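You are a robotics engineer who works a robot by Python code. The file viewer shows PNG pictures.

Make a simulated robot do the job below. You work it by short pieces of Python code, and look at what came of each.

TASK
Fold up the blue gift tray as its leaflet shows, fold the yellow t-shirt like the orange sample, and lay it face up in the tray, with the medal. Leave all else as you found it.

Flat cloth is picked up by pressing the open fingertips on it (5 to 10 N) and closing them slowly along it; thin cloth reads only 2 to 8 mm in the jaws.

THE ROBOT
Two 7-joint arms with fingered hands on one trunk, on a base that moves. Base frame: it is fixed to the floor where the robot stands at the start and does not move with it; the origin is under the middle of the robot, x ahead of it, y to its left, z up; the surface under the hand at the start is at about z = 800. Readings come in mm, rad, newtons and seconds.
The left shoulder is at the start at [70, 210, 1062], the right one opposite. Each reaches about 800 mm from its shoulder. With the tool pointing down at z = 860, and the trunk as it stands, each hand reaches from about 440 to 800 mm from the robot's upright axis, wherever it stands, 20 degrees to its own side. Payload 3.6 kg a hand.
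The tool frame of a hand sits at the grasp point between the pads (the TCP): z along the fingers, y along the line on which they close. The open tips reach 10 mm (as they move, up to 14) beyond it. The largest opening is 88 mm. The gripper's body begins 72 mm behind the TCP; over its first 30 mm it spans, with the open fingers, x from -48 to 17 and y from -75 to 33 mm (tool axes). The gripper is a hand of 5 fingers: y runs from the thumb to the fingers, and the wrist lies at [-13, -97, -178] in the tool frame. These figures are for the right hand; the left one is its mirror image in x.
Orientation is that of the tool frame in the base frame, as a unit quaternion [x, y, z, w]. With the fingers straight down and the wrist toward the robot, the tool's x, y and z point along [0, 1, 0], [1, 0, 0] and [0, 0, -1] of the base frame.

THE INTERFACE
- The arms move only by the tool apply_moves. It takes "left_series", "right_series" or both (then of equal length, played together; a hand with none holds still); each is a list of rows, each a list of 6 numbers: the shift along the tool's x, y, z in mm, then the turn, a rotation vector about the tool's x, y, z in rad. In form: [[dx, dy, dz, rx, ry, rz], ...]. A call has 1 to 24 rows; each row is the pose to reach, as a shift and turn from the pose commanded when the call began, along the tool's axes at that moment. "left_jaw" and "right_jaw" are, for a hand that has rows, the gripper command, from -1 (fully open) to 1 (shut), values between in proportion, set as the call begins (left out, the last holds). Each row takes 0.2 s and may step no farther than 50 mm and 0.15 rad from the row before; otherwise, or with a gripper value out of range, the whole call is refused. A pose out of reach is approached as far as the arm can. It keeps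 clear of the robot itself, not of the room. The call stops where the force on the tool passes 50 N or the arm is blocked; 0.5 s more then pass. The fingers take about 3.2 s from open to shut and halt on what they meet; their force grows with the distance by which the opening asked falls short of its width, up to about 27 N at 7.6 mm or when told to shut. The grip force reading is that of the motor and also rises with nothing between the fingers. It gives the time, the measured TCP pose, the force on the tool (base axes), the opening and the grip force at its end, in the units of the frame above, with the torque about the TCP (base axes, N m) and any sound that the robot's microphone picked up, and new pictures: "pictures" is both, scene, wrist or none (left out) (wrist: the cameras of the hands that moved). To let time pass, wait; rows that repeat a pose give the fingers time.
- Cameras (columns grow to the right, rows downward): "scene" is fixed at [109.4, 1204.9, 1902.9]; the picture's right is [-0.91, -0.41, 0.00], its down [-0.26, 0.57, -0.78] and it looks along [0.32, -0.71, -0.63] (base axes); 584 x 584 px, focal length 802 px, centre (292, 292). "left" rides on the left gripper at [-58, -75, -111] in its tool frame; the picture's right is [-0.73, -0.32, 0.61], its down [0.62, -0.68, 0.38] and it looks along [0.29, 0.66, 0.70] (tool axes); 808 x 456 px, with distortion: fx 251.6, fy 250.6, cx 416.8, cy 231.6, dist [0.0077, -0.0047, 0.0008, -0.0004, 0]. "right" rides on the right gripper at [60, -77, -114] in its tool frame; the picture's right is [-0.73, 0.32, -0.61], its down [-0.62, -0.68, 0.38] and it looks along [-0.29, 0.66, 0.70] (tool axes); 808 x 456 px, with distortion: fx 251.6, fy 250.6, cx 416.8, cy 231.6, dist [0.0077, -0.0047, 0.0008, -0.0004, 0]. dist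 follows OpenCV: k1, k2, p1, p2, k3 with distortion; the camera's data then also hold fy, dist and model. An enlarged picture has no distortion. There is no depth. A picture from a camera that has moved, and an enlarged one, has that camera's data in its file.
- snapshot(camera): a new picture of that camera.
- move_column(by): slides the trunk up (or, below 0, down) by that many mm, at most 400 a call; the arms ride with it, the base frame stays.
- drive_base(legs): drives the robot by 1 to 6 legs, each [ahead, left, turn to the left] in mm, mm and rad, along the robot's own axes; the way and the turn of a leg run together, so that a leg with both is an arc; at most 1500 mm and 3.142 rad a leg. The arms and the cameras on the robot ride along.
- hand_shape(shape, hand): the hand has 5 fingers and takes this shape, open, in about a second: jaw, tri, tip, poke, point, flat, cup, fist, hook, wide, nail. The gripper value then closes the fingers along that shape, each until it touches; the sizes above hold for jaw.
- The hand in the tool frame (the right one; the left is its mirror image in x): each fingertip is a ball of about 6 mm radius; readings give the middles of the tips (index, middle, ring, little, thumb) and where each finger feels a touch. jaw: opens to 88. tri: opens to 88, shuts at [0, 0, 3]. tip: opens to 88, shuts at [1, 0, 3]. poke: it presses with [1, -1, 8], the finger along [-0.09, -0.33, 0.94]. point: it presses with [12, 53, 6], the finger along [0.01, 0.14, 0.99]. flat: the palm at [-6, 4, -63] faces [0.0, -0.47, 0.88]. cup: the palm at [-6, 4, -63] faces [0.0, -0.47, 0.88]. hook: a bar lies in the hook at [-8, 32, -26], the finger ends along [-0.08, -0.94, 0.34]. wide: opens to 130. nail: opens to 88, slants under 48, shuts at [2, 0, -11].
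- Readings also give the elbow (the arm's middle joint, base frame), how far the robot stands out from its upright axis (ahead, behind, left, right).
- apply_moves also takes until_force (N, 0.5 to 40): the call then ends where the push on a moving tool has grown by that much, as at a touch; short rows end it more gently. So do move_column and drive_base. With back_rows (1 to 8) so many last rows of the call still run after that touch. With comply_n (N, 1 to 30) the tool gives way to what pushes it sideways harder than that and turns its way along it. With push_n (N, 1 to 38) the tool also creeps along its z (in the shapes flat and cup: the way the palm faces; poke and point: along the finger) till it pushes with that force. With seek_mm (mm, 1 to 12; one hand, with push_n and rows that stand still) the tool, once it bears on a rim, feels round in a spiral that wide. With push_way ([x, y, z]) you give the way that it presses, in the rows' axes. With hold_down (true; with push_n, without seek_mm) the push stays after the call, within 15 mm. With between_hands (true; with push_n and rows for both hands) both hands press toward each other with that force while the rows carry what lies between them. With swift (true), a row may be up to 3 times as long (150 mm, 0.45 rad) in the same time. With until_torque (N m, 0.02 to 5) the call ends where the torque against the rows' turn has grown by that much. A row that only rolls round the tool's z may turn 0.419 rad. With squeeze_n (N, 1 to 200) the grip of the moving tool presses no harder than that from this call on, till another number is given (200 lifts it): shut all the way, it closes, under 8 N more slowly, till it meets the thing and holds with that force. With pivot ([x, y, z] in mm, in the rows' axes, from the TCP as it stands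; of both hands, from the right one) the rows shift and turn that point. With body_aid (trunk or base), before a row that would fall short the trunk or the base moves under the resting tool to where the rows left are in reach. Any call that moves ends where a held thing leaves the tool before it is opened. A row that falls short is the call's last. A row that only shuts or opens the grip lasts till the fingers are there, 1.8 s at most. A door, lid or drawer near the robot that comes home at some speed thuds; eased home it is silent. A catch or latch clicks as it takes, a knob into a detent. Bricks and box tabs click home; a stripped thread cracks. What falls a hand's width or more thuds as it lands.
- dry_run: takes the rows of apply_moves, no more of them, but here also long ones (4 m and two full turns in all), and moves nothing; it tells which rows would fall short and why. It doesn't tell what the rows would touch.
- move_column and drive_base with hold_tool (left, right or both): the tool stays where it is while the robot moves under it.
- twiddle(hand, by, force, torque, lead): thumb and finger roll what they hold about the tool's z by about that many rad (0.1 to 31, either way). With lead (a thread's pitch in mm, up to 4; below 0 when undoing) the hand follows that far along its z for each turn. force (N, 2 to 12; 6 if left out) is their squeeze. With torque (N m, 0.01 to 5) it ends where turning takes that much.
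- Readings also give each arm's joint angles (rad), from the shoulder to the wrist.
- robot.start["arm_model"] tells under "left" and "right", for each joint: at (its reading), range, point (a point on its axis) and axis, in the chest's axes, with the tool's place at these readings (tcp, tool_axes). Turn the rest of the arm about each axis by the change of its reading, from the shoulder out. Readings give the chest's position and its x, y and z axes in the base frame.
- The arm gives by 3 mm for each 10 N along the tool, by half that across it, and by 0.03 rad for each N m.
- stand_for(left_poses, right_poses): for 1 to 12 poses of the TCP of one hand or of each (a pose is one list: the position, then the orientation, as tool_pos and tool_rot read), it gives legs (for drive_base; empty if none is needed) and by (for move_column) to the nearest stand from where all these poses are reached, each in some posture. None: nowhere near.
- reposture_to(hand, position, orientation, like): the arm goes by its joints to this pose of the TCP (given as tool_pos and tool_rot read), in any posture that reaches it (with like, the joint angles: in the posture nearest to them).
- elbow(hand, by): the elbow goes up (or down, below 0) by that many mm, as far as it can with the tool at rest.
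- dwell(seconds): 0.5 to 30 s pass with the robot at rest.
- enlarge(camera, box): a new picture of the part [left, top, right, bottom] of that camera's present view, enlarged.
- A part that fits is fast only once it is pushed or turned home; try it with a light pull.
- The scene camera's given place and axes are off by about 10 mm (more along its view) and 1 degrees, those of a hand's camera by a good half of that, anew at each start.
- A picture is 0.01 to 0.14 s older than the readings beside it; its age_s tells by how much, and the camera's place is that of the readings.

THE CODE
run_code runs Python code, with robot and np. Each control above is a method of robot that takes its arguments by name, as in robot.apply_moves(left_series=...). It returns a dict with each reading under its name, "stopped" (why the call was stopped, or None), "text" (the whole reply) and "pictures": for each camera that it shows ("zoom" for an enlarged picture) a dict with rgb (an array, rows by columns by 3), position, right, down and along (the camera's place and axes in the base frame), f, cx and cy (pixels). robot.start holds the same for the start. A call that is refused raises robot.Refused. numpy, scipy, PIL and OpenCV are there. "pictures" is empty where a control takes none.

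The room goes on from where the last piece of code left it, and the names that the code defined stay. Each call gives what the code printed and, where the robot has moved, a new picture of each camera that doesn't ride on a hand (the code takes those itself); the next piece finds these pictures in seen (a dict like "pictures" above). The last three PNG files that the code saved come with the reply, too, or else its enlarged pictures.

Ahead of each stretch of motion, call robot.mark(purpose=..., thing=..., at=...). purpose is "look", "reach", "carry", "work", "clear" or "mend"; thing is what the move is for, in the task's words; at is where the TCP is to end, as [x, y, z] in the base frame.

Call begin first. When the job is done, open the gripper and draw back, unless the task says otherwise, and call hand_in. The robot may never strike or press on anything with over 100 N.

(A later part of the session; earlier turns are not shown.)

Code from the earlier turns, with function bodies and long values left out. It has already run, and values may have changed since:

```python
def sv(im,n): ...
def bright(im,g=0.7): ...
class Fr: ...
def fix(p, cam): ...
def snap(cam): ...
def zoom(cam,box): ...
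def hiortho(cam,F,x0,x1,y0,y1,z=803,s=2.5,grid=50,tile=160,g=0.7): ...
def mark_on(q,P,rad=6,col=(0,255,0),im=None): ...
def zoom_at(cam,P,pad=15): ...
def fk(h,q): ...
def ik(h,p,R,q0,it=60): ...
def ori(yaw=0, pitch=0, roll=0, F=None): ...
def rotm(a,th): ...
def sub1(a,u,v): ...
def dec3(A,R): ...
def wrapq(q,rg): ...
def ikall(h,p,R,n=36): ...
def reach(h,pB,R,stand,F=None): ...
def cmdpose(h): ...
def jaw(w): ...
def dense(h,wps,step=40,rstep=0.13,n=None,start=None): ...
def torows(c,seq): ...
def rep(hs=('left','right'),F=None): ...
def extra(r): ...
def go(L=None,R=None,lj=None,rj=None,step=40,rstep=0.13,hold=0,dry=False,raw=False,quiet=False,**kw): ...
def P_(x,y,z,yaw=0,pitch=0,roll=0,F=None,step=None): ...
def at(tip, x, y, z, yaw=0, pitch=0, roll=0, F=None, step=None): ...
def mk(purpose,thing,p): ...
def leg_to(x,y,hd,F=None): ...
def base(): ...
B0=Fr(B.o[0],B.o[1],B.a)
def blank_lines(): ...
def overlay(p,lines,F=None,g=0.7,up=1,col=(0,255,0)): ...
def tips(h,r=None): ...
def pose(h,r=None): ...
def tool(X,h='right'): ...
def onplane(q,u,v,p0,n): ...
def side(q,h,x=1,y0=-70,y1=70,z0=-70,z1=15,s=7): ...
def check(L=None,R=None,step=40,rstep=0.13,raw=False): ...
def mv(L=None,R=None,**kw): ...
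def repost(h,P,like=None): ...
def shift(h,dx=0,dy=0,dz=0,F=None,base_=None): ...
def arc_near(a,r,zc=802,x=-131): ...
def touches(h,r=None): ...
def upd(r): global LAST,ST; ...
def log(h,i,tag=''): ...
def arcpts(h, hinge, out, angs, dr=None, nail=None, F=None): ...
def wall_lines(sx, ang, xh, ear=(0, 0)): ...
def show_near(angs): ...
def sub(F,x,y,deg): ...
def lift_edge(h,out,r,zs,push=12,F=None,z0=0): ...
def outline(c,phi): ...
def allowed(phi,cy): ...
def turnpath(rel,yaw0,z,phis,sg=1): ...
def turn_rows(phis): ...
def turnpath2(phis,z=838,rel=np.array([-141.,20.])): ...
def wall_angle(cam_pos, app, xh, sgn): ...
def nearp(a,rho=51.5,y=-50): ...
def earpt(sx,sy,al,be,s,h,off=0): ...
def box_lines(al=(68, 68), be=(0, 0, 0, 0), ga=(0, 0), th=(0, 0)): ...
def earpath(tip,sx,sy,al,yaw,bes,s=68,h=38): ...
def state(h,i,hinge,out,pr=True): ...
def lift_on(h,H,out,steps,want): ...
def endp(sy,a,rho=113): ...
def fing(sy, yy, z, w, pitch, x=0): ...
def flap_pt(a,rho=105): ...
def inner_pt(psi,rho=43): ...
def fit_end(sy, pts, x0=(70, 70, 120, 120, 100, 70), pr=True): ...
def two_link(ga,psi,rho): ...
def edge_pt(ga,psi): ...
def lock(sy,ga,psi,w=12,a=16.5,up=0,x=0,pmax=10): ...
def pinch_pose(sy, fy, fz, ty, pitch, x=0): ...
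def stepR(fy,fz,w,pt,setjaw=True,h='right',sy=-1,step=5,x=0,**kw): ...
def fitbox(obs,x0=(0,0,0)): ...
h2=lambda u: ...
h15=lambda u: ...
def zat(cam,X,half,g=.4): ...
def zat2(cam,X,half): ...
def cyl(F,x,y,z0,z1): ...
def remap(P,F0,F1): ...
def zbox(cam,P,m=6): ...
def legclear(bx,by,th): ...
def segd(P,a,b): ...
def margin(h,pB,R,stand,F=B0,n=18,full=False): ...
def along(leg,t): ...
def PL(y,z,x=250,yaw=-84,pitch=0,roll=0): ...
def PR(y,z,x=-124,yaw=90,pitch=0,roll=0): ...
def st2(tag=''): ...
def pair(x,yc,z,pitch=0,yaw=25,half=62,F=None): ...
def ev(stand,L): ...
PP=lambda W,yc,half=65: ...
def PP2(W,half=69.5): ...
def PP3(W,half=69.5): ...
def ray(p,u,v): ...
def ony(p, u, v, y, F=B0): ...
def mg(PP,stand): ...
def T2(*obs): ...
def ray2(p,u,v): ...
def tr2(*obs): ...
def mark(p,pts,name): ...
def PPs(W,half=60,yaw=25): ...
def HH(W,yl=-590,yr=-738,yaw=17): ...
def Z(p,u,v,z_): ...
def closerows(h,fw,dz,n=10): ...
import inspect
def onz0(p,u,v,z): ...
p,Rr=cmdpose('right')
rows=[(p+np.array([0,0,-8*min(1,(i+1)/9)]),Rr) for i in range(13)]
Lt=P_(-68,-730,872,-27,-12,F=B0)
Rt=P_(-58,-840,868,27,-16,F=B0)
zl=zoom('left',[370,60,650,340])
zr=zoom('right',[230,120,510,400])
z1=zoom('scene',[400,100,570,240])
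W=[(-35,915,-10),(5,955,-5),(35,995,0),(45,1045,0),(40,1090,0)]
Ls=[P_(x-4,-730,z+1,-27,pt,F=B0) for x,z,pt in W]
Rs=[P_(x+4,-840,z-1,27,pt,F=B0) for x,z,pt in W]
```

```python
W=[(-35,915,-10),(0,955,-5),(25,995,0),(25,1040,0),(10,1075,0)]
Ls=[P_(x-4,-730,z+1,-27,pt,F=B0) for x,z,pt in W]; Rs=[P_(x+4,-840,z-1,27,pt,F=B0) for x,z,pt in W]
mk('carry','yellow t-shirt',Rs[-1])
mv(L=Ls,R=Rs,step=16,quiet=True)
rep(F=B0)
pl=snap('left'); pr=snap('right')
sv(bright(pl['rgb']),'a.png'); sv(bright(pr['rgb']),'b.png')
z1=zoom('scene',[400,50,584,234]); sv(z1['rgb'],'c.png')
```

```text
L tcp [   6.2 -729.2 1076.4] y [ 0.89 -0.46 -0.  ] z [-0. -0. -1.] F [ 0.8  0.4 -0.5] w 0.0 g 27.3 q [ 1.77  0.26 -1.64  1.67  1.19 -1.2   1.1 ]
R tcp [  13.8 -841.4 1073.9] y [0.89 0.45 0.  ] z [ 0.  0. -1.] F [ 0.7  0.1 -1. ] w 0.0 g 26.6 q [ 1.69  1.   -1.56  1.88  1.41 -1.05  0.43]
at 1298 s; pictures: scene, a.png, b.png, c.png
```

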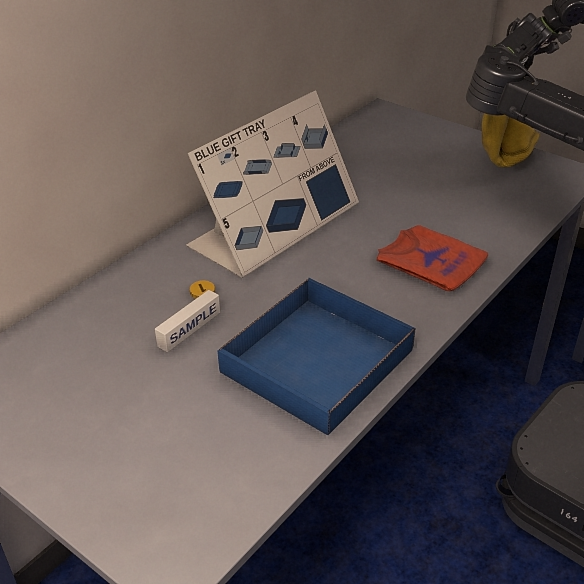

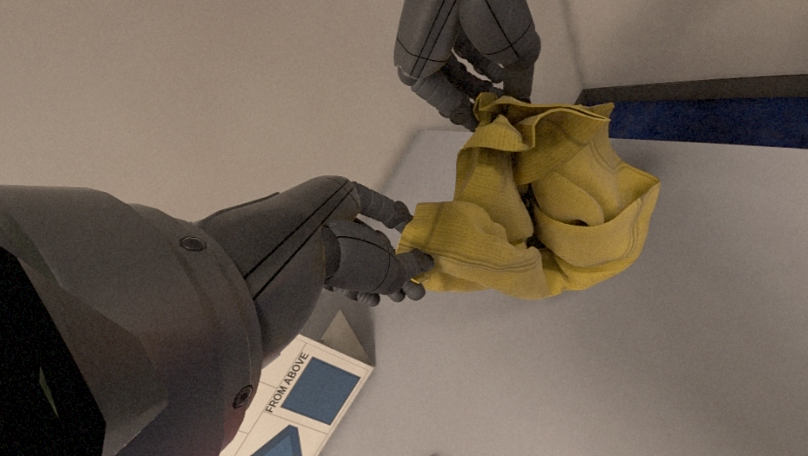

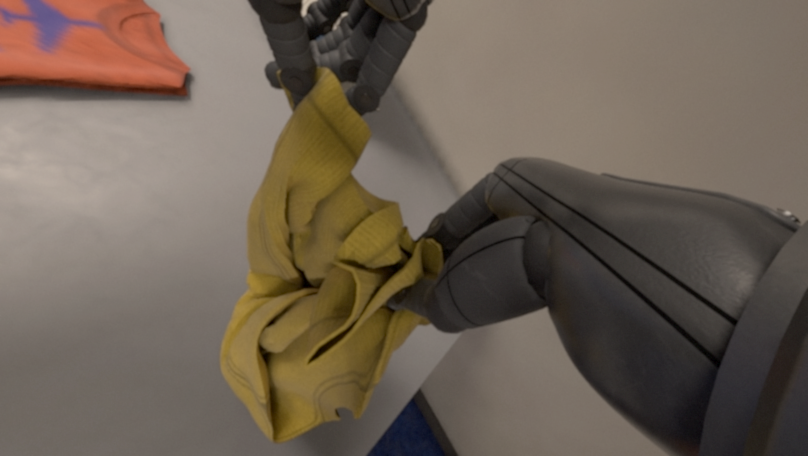

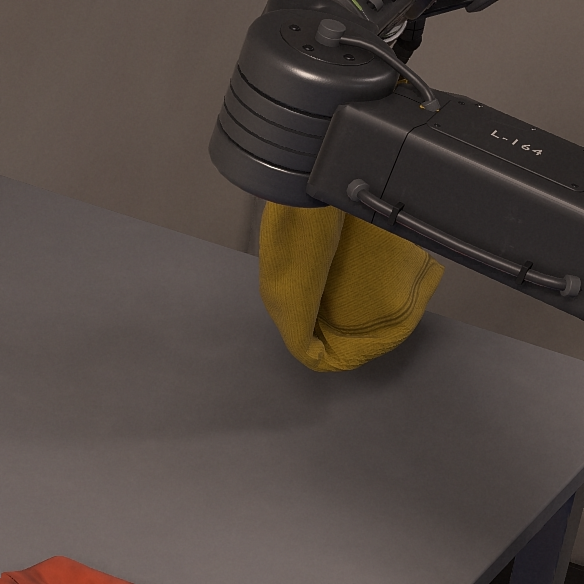

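```python
zl=zoom('left',[370,70,700,320]); zr=zoom('right',[170,40,520,456])
sv(bright(zl['rgb']),'a.png'); sv(bright(zr['rgb']),'b.png')
z1=zoom('scene',[460,95,560,195]); sv(bright(z1['rgb']),'c.png')
print(zl['rgb'].shape,zr['rgb'].shape)
```

```text
(455, 808, 3) (455, 808, 3)
at 1298 s; pictures: a.png, b.png, c.png
```

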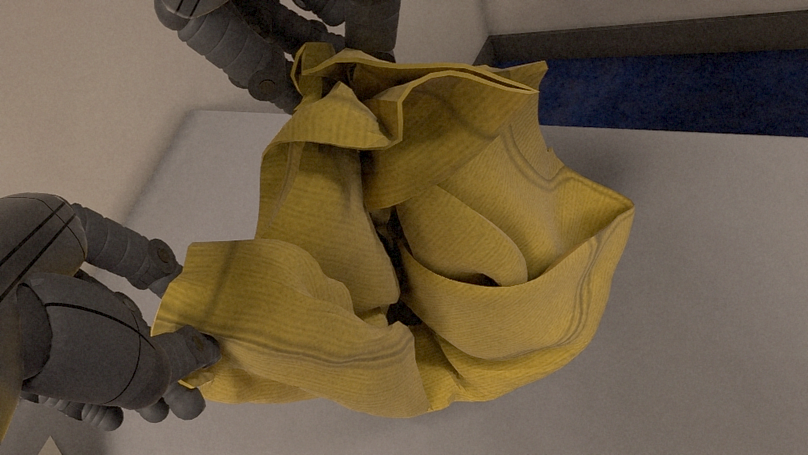

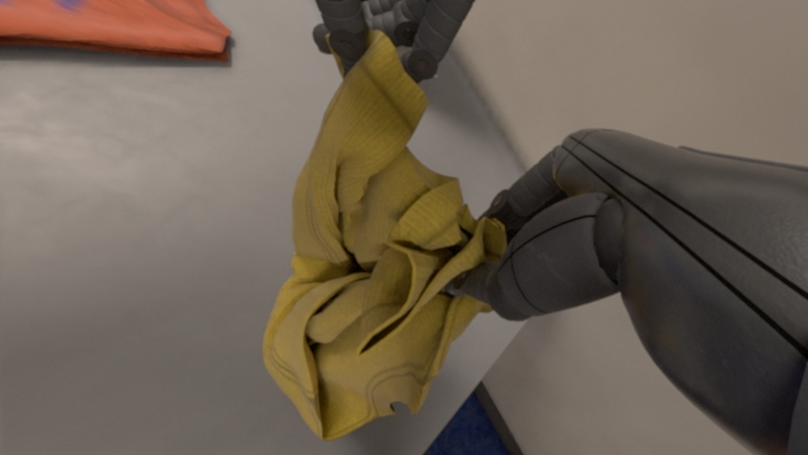

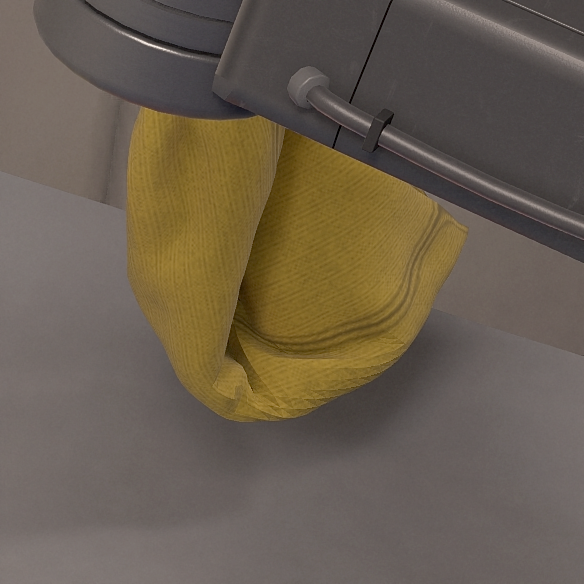

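```python
print('L U corner',tr2((zl,633,208),(zr,325,438)))
print('neck',tr2((zl,550,150),(zr,400,405)))
print('R collar',tr2((zl,545,62),(zr,415,413)))
print('R flap',tr2((zl,537,91),(zr,360,352)))
print('L sleeve tip',tr2((zl,400,255),(zr,368,272)))
print('fold L',tr2((zl,430,412),(zr,293,258)))
print('fold L with scene',tr2((zl,430,412),(z1,245,418)))
print('U corner with scene',tr2((zl,633,208),(z1,467,232)))
print('hem L corner',tr2((zl,190,243),(zr,425,100)))
print(np.round(B0.l(tips('left'))))
```

```text
L U corner (array([ -54., -905.,  913.]), [3.1, 3.1])
neck (array([ -12., -916.,  943.]), [5.6, 5.6])
R collar (array([ -31., -888., 1037.]), [1.8, 1.8])
R flap (array([ -48., -845., 1075.]), [2.1, 2.1])
L sleeve tip (array([  -0., -818.,  996.]), [0.3, 0.3])
fold L (array([  -8., -767.,  873.]), [0.6, 0.6])
fold L with scene (array([ -12., -769.,  865.]), [5.8, 5.8])
U corner with scene (array([ -53., -906.,  910.]), [3.2, 3.2])
hem L corner (array([  20., -767., 1096.]), [0.1, 0.1])
[[  10. -743. 1073.]
 [   1. -718. 1077.]
 [  16. -708. 1076.]
 [  22. -698. 1087.]
 [   8. -736. 1077.]]
at 1298 s; pictures: none, as the robot has not moved
```

```python
print([mg(pair(x,70,z,pt,27,55),[-590,70,0,1250]) for x,z,pt in [(-130,1100,0),(-130,1010,0),(-50,960,0),(40,835,10)]])
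print(LAST['chest position'], LAST['robot x, y, heading'])
mk('carry','yellow t-shirt',B0.w([-60,15,1125]))
upd(robot.move_column(by=50))
lg=leg_to(-590,70,0,B0); print(lg)
r=upd(robot.drive_base(legs=[lg])); print(r['stopped'])
rep(F=B0); print(LAST['robot x, y, heading'],LAST['chest position'])
z1=zoom('scene',[200,130,460,390]); sv(bright(z1['rgb']),'c.png')
pl=snap('left'); pr=snap('right')
sv(bright(pl['rgb']),'a.png'); sv(bright(pr['rgb']),'b.png')
```

```text
[[np.float64(0.34), np.float64(0.34)], [np.float64(0.35), np.float64(0.36)], [np.float64(0.6), np.float64(0.59)], [np.float64(0.54), np.float64(0.54)]]
[-97.3, -400.8, 1203.1] [-100.5, -397.5, -0.313]
[-87.14275748113648, 693.7755299119092, 0.05464437825987628]
None
L tcp [ -56.2  -24.7 1126.3] y [ 0.91 -0.42 -0.  ] z [-0.   -0.01 -1.  ] F [ 0.6  1.  -0.5] w 0.0 g 26.9 q [ 1.76  0.26 -1.64  1.67  1.19 -1.2   1.1 ]
R tcp [ -43.4 -136.  1123.8] y [0.87 0.5  0.  ] z [-0.  0. -1.] F [ 1.2 -0.1 -1.5] w 0.0 g 27.4 q [ 1.68  1.   -1.55  1.89  1.41 -1.05  0.43]
[13.1, 281.7, -0.262] [12.1, 273.5, 1254.6]
at 1306 s; pictures: scene, c.png, a.png, b.png
```

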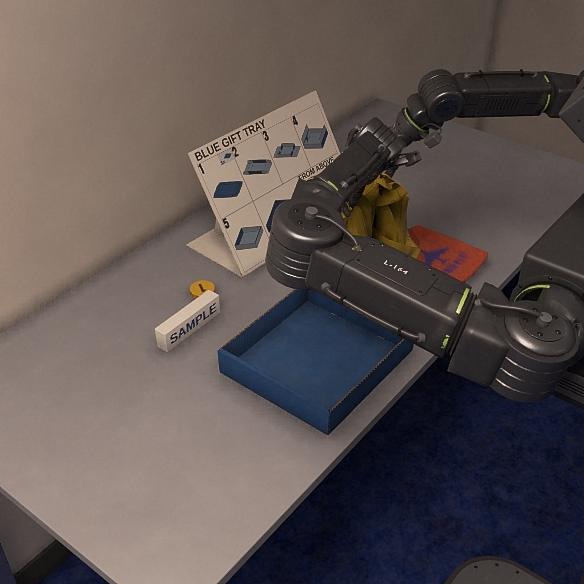

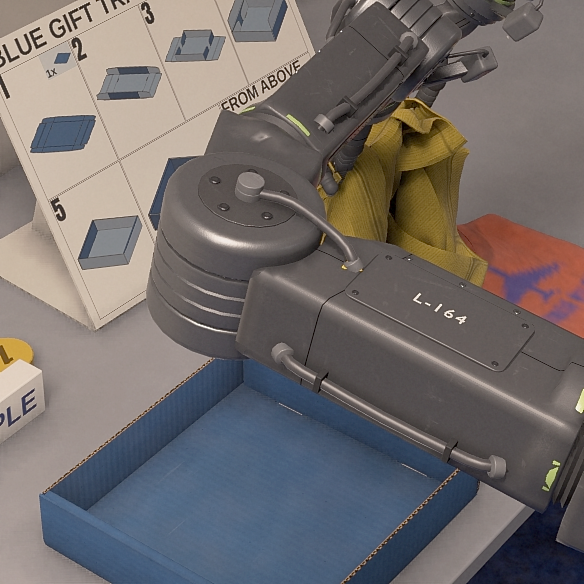

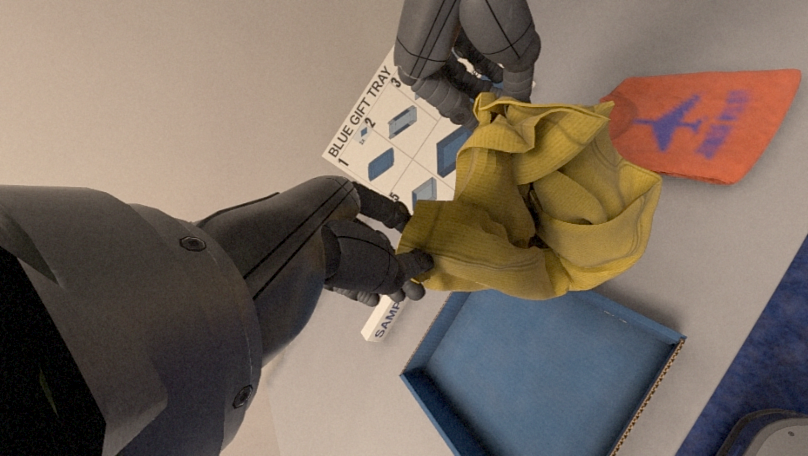

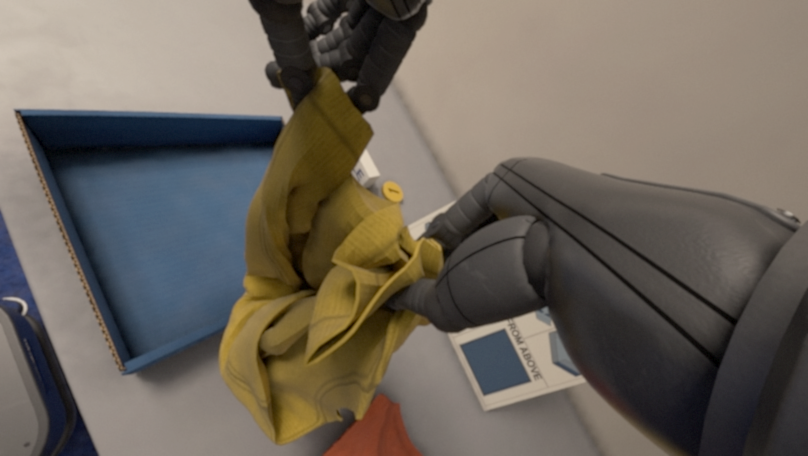

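```python
def PW(W,dx=4,half=55,yaw=27):
    return dict(L=[P_(x-dx,y+half,z+1,-yaw,pt,F=B0) for x,y,z,pt in W],R=[P_(x+dx,y-half,z-1,yaw,pt,F=B0) for x,y,z,pt in W])
W=[(-65,-10,1122,0),(-90,60,1108,0),(-110,95,1075,0),(-118,100,1040,0),(-118,100,1016,0)]
a=PW(W); mk('carry','yellow t-shirt into the tray',a['R'][-1])
mv(**a,step=16,quiet=True); rep(F=B0)
z1=zoom('scene',[215,200,455,440]); sv(bright(z1['rgb']),'c.png')
zl=zoom('left',[370,40,740,380]); zr=zoom('right',[130,40,520,456])
sv(bright(zl['rgb']),'a.png'); sv(bright(zr['rgb']),'b.png')
```

```text
L tcp [-121.6  154.7 1017.2] y [ 0.89 -0.45  0.  ] z [ 0. -0. -1.] F [0.9 1.  0.4] w 0.0 g 27.3 q [ 1.57  0.89 -1.77  2.21  0.87 -1.03  1.07]
R tcp [-113.9   44.7 1014.4] y [0.89 0.45 0.  ] z [ 0.  0. -1.] F [ 0.7 -0.  -0.9] w 0.0 g 27.4 q [ 1.51  0.56 -1.7   2.06  0.84 -1.16  1.2 ]
at 1311 s; pictures: scene, c.png, a.png, b.png
```

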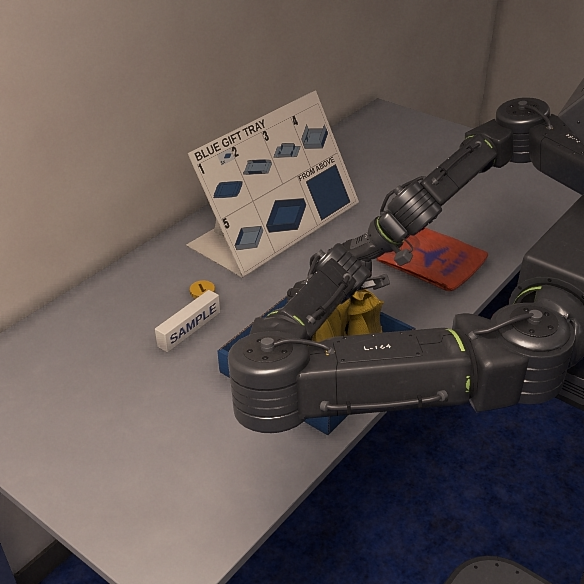

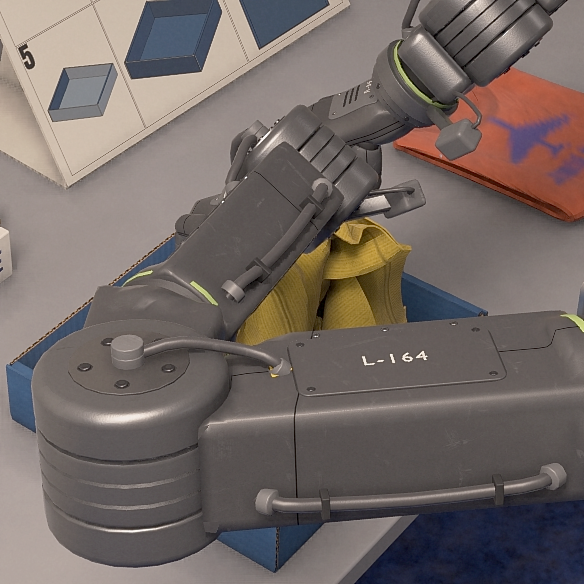

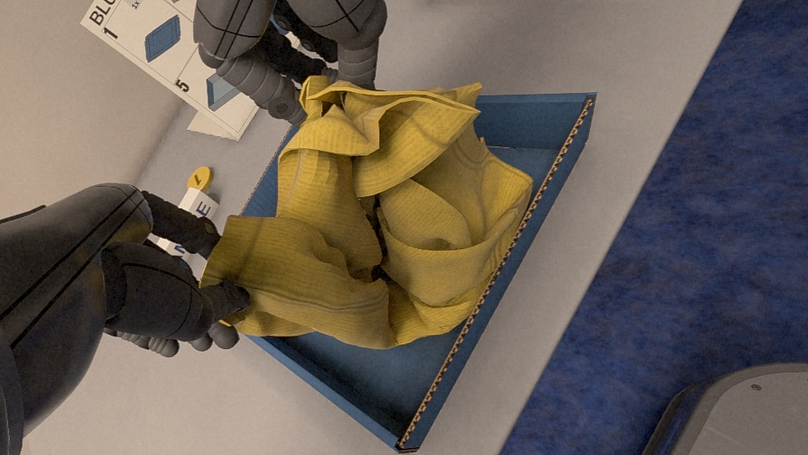

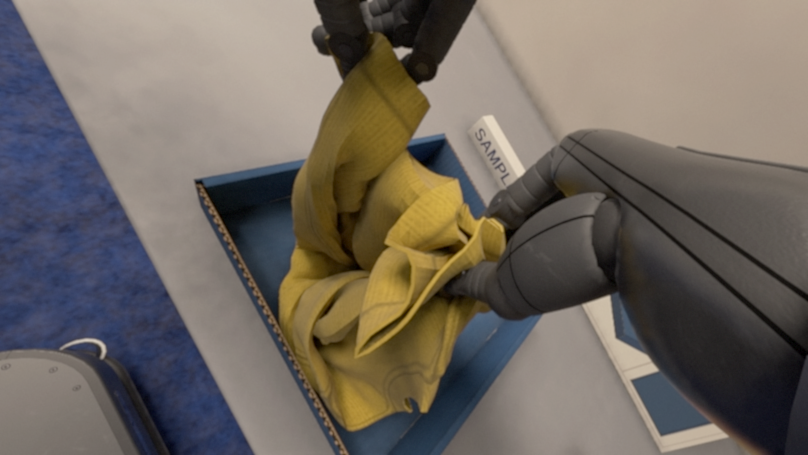

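```python
W=[(-90,92,1000,0),(-55,80,968,0),(-18,70,925,0),(12,66,885,3)]
a=PW(W); mk('carry','yellow t-shirt into the tray',P_(40,10,840,F=B0))
mv(**a,step=14,quiet=True); rep(F=B0)
z1=zoom('scene',[215,240,425,450]); sv(bright(z1['rgb']),'c.png')
pl=snap('left'); pr=snap('right')
zl=zoom('left',[370,0,808,400]); zr=zoom('right',[30,40,520,456])
sv(bright(zl['rgb']),'a.png'); sv(bright(zr['rgb']),'b.png')
```

```text
L tcp [  7.7 120.4 885.6] y [ 0.89 -0.46 -0.05] z [-0.05  0.03 -1.  ] F [0.4 0.9 0. ] w 0.0 g 27.1 q [ 1.35  0.48 -1.83  1.4   0.99 -0.7   0.78]
R tcp [ 16.2  10.5 884.5] y [ 0.89  0.46 -0.05] z [-0.04 -0.03 -1.  ] F [ 0.8  0.2 -0.9] w 0.0 g 26.7 q [ 1.32  0.39 -1.78  1.32  0.98 -0.73  0.76]
at 1315 s; pictures: scene, c.png, a.png, b.png
```

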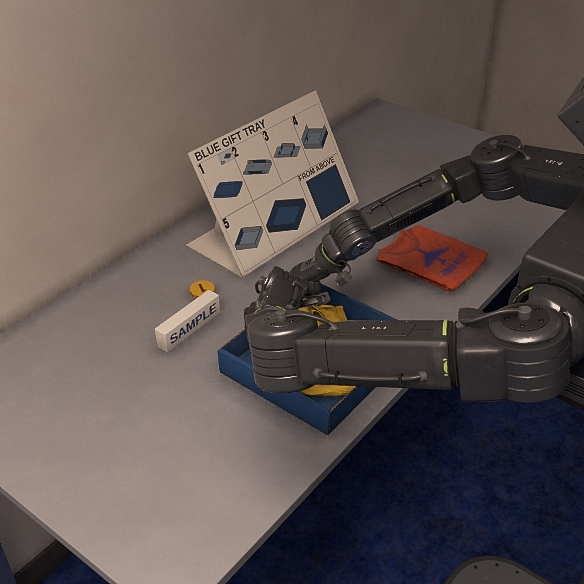

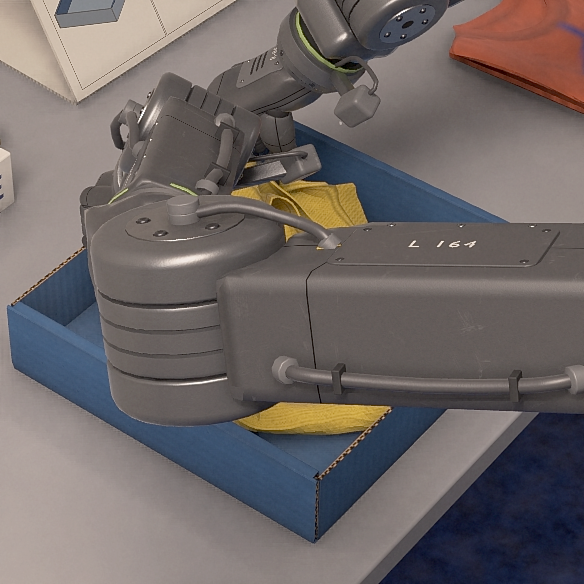

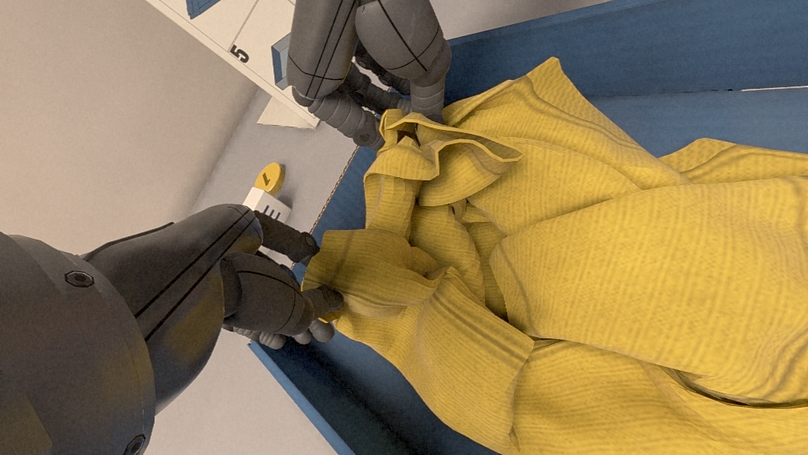

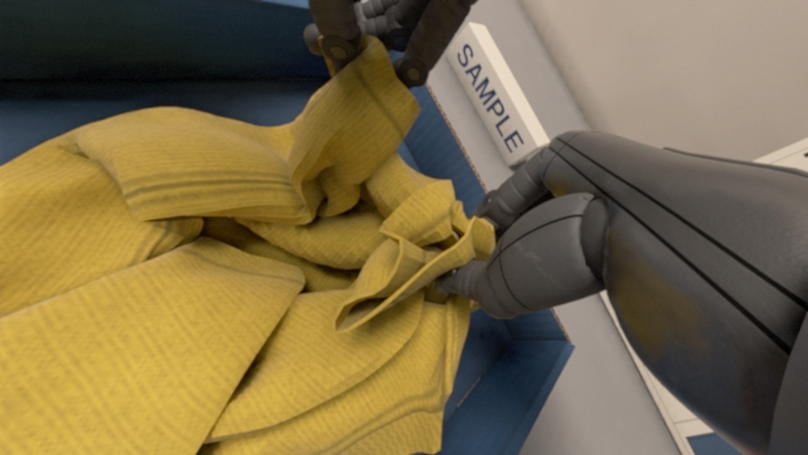

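```python
sv(bright(pl['rgb']),'a.png'); sv(bright(pr['rgb']),'b.png')
im=hiortho('left',B0,-200,110,-110,210,z=825,s=2.2,grid=25); im2=hiortho('right',B0,-200,110,-110,210,z=825,s=2.2,grid=25)
sv(np.hstack([im,im2]),'c.png')
```

```text
at 1315 s; pictures: a.png, b.png, c.png
```

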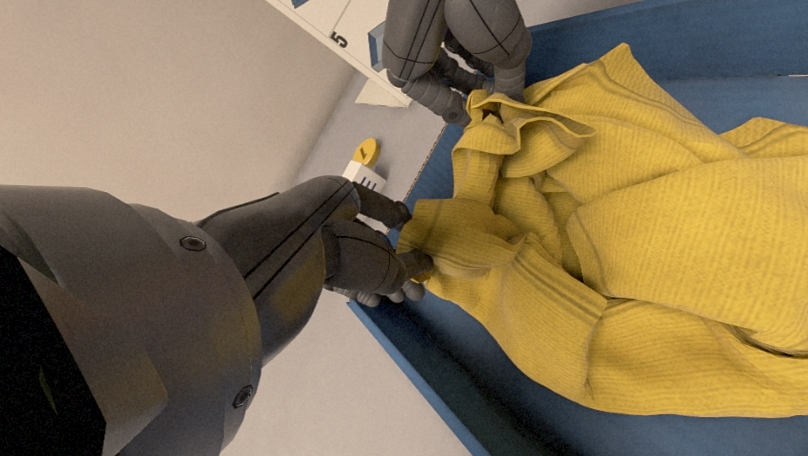

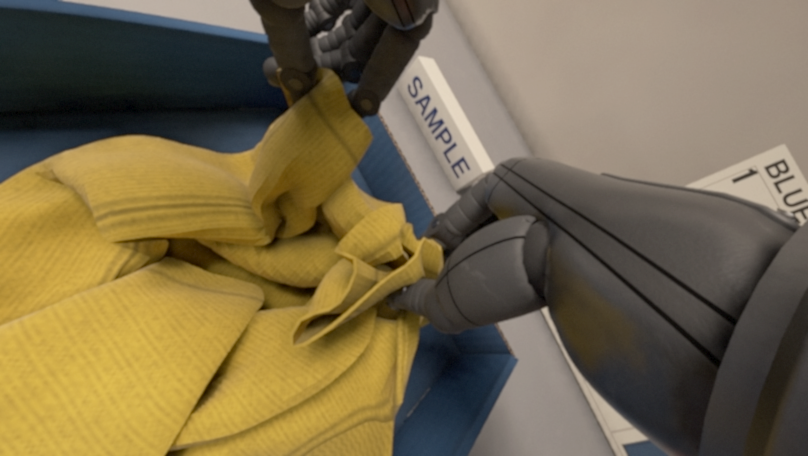

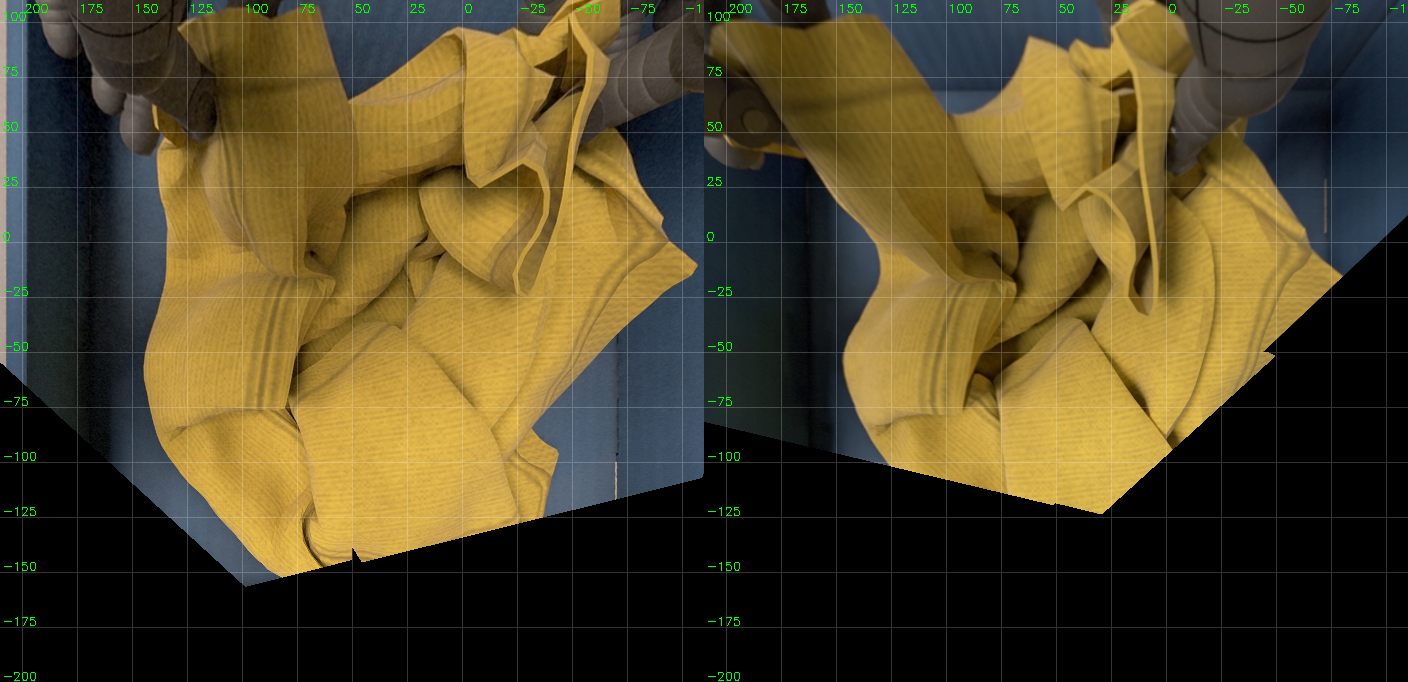

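```python
Ls=[P_(26,122,858,-27,-3,F=B0),P_(36,123,834,-27,-8,F=B0)]
Rs=[P_(25,8,862,27,-3,F=B0),P_(30,6,842,27,-8,F=B0)]
mk('carry','yellow t-shirt into the tray',Rs[-1])
mv(L=Ls,R=Rs,step=12,quiet=True); rep(F=B0)
mk('clear','yellow t-shirt',Rs[-1])
go(L=[Ls[-1]]*7,R=[Rs[-1]]*7,raw=True,lj=jaw(28),rj=jaw(38),quiet=True); rep(F=B0)
zl=zoom('left',[370,0,808,400]); zr=zoom('right',[30,40,520,456])
sv(bright(zl['rgb']),'a.png'); sv(bright(zr['rgb']),'b.png')
print(np.round(B0.l(tips('right'))),np.round(B0.l(tips('left'))))
```

```text
L tcp [ 36.2 123.2 833.8] y [ 0.88 -0.45  0.13] z [ 0.12 -0.06 -0.99] F [-0.1  0.5  0.8] w 0.0 g 27.5 q [ 1.17  0.45 -1.77  1.23  0.64 -0.46  0.93]
R tcp [ 30.3   5.6 841.7] y [0.88 0.45 0.14] z [ 0.12  0.06 -0.99] F [0.8 0.2 0.2] w 0.0 g 27.3 q [ 1.17  0.41 -1.75  1.26  0.6  -0.52  0.97]
L tcp [ 36.4 123.4 834.5] y [ 0.89 -0.44  0.14] z [ 0.12 -0.07 -0.99] F [0.1 0.7 0.3] w 29.2 g 0.1 q [ 1.16  0.46 -1.76  1.24  0.63 -0.46  0.94]
R tcp [ 30.1   6.1 842.3] y [0.88 0.45 0.14] z [ 0.12  0.06 -0.99] F [0.7 0.2 0.3] w 38.1 g 0.1 q [ 1.17  0.41 -1.75  1.26  0.6  -0.52  0.98]
[[ 50.  22. 842.]
 [ 57.  11. 843.]
 [ 62.  -3. 846.]
 [ 69. -14. 857.]
 [  7.  -5. 837.]] [[ 53. 110. 835.]
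 [ 59. 123. 834.]
 [ 64. 135. 837.]
 [ 71. 147. 846.]
 [ 18. 133. 829.]]
at 1318 s; pictures: scene, a.png, b.png
```

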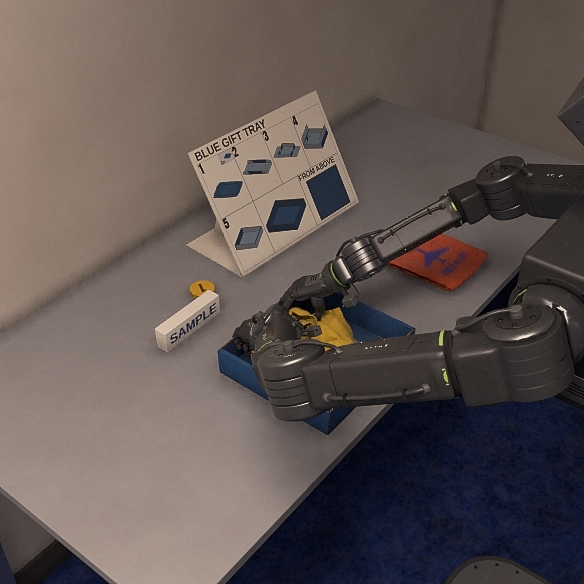

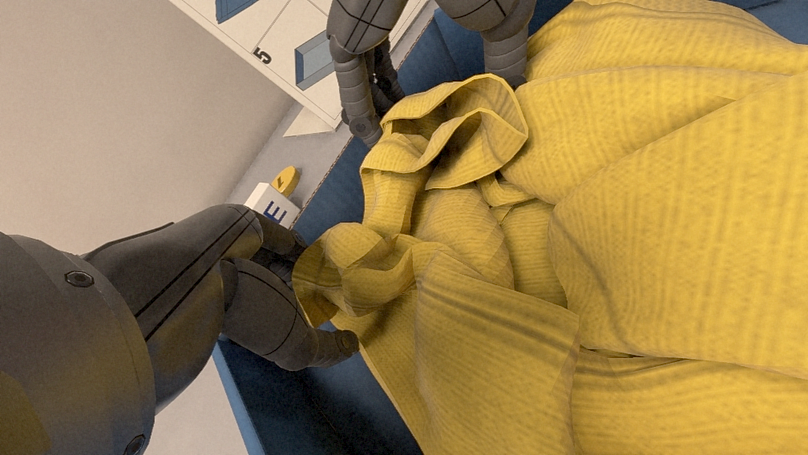

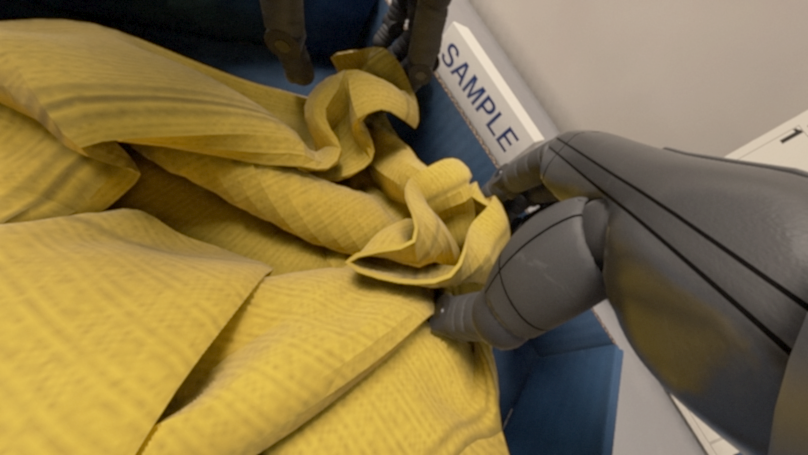

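```python
Ls=[P_(30,128,885,-27,-5,F=B0),P_(-20,170,950,-27,0,F=B0),P_(-90,200,990,-27,0,F=B0)]
Rs=[P_(26,2,895,27,-5,F=B0),P_(-30,-20,955,27,0,F=B0),P_(-110,-45,975,27,0,F=B0)]
mk('clear','yellow t-shirt',Rs[-1])
mv(L=Ls,R=Rs,step=25,quiet=True); rep(F=B0)
pl=snap('left'); pr=snap('right')
im=hiortho('left',B0,-200,110,-110,210,z=825,s=2.2,grid=25); im2=hiortho('right',B0,-200,110,-110,210,z=825,s=2.2,grid=25)
sv(np.hstack([im,im2]),'c.png')
sv(bright(pl['rgb']),'a.png'); sv(bright(pr['rgb']),'b.png')
```

```text
L tcp [-91.1 200.3 989.2] y [ 0.89 -0.45  0.01] z [ 0.01  0.   -1.  ] F [ 0.   0.2 -0.1] w 29.2 g 0.1 q [ 1.53  0.97 -1.82  2.08  0.89 -0.87  0.91]
R tcp [-110.3  -45.5  974.7] y [0.89 0.45 0.  ] z [ 0.  0. -1.] F [ 1.4  0.7 -0.8] w 38.1 g 0.1 q [ 1.44  0.83 -1.78  2.11  0.76 -0.97  1.07]
at 1321 s; pictures: scene, c.png, a.png, b.png
```

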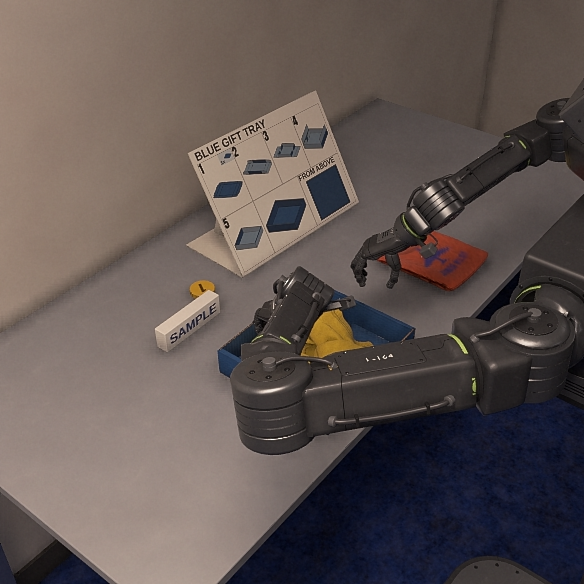

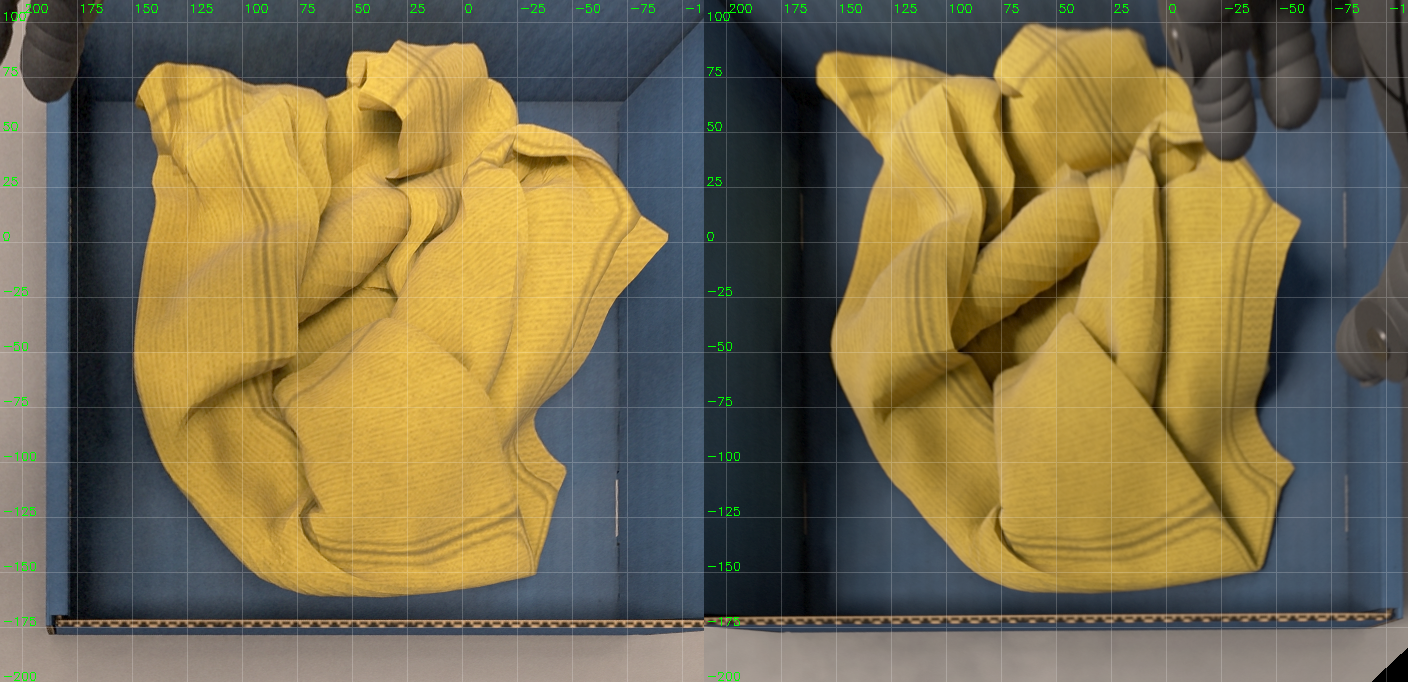

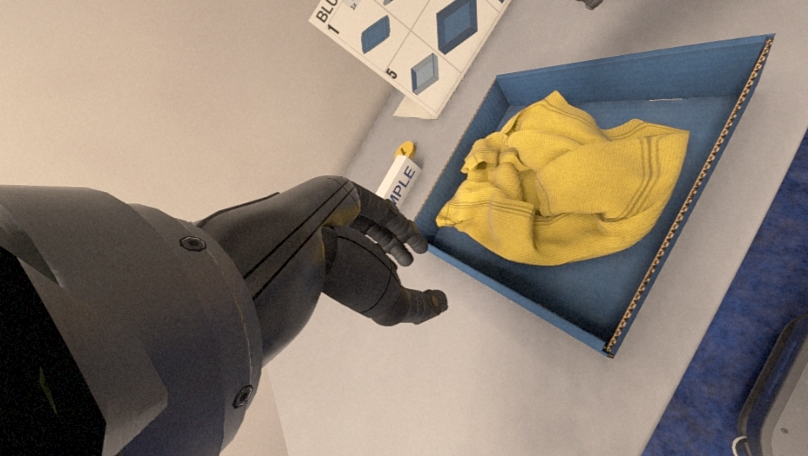

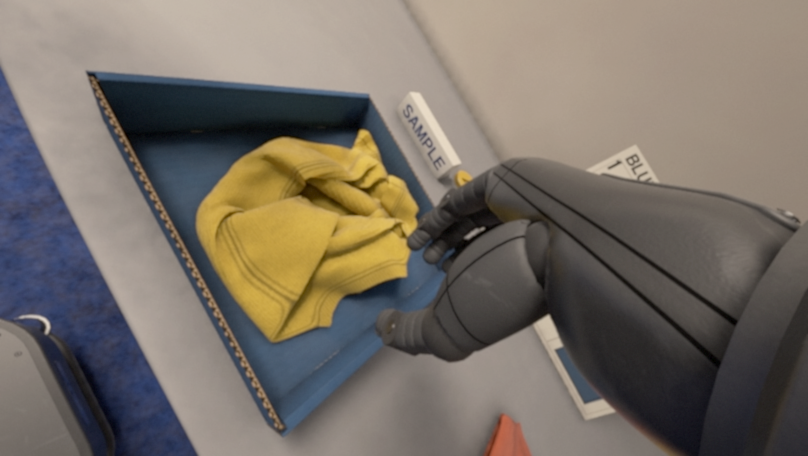

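```python
print('U',tr2((pl,689,131),(pr,274,342)))
print('Lcollar',tr2((pl,639,119),(pr,330,325)))
print('Rcollar',tr2((pl,556,91),(pr,407,277)))
print('hemL',tr2((pl,438,222),(pr,364,130)))
for yw in [50,60,70]:
    seq=[P_(-140,-18,860,yw,0,F=B0),P_(-140,-18,810,yw,0,F=B0),P_(-120,5,900,yw,0,F=B0),P_(-63,72,945,55,0,F=B0),P_(10,125,900,45,0,F=B0),P_(50,145,850,40,0,F=B0)]
    Ls=[P_(-90,260,1000,-27,0,F=B0)]*3+[P_(-90,330,1000,-27,0,F=B0)]*3
    print(yw,check(Ls,seq,40,0.13,False))
zr=zoom('right',[200,230,400,400]); zl=zoom('left',[580,80,740,240])
sv(bright(zl['rgb']),'a.png'); sv(bright(zr['rgb']),'b.png')
```

```text
U (array([-147.,  -43.,  811.]), [1.6, 1.6])
Lcollar (array([-100.,  -58.,  811.]), [3.3, 3.3])
Rcollar (array([-23., -57., 862.]), [1.7, 1.7])
hemL (array([ 58., 144., 843.]), [1.2, 1.2])
50 (True, 'every row is in reach')
60 (True, 'every row is in reach')
70 (True, 'every row is in reach')
at 1321 s; pictures: scene, a.png, b.png
```

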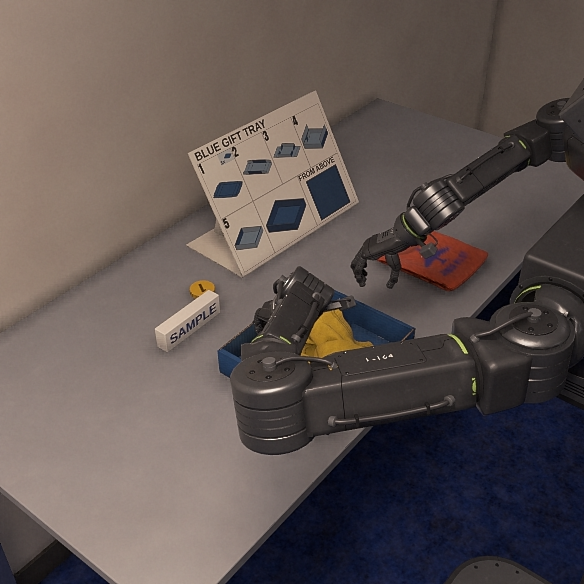

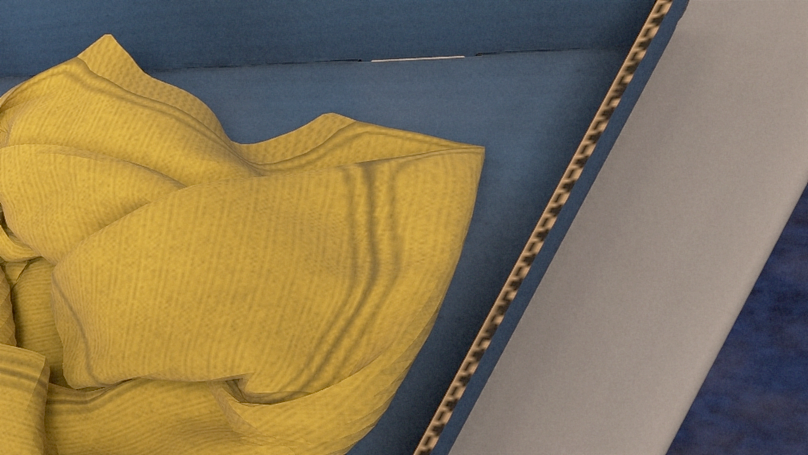

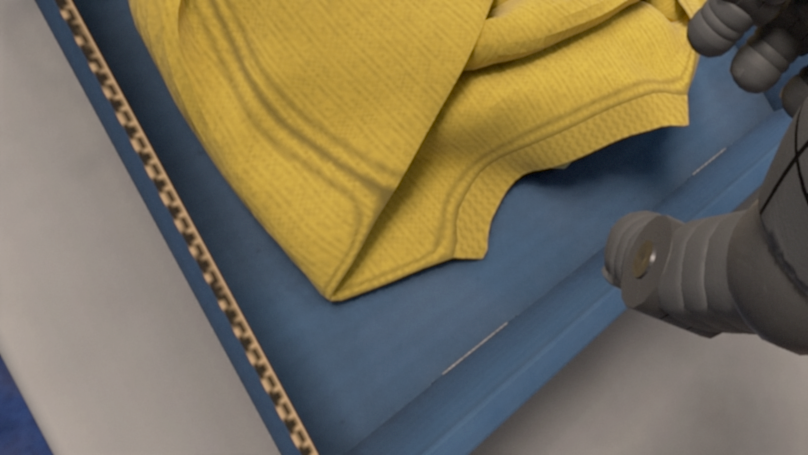

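```python
Rs=[P_(-130,-25,900,60,0,F=B0),P_(-137,-18,850,75,0,F=B0),P_(-137,-18,828,75,0,F=B0)]
Ls=[P_(-85,260,995,-27,0,F=B0),P_(-80,300,1000,-27,0,F=B0),P_(-80,310,1000,-27,0,F=B0)]
mk('mend','yellow t-shirt, loose left shoulder',P_(-137,-18,812,F=B0))
mv(L=Ls,R=Rs,rj=jaw(30),step=25,quiet=True)
r=go(R=[P_(-137,-18,806,75,0,F=B0)],step=4,until_force=6,quiet=True)
rep(F=B0); print(np.round(B0.l(tips('right'))),touches('right'))
zl=zoom('left',[500,40,740,280]); zr=zoom('right',[250,130,520,400])
sv(bright(zl['rgb']),'a.png'); sv(bright(zr['rgb']),'b.png')
```

```text
> right joints allow a turn about the tool's z of: [0.0, 0.0]
  > stopped in row 6 (right hand): the force on the tool changed by as much as was asked; the commanded pose now lies on the row's line, as far along as the tool got
STOPPED stopped in row 6 (right hand): the force on the tool changed by as much as was asked; the commanded pose now lies on the row's line, as far along as the tool got
L tcp [-79.  310.  999.9] y [ 0.89 -0.46 -0.  ] z [-0.  0. -1.] F [ 1.1  0.3 -0.2] w 29.2 g 0.1 q [ 1.62  1.22 -1.87  1.98  1.21 -0.72  0.45]
R tcp [-136.6  -17.7  816.3] y [0.25 0.97 0.  ] z [ 0.  0. -1.] F [ 1.5 -0.2  2.1] w 30.3 g 0.0 q [ 1.32  0.62 -2.09  1.64  1.55 -0.3  -0.38]
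[[-137.    3.  812.]
 [-123.    0.  813.]
 [-109.   -3.  817.]
 [ -97.   -5.  826.]
 [-143.  -38.  815.]] []
at 1325 s; pictures: scene, a.png, b.png
```

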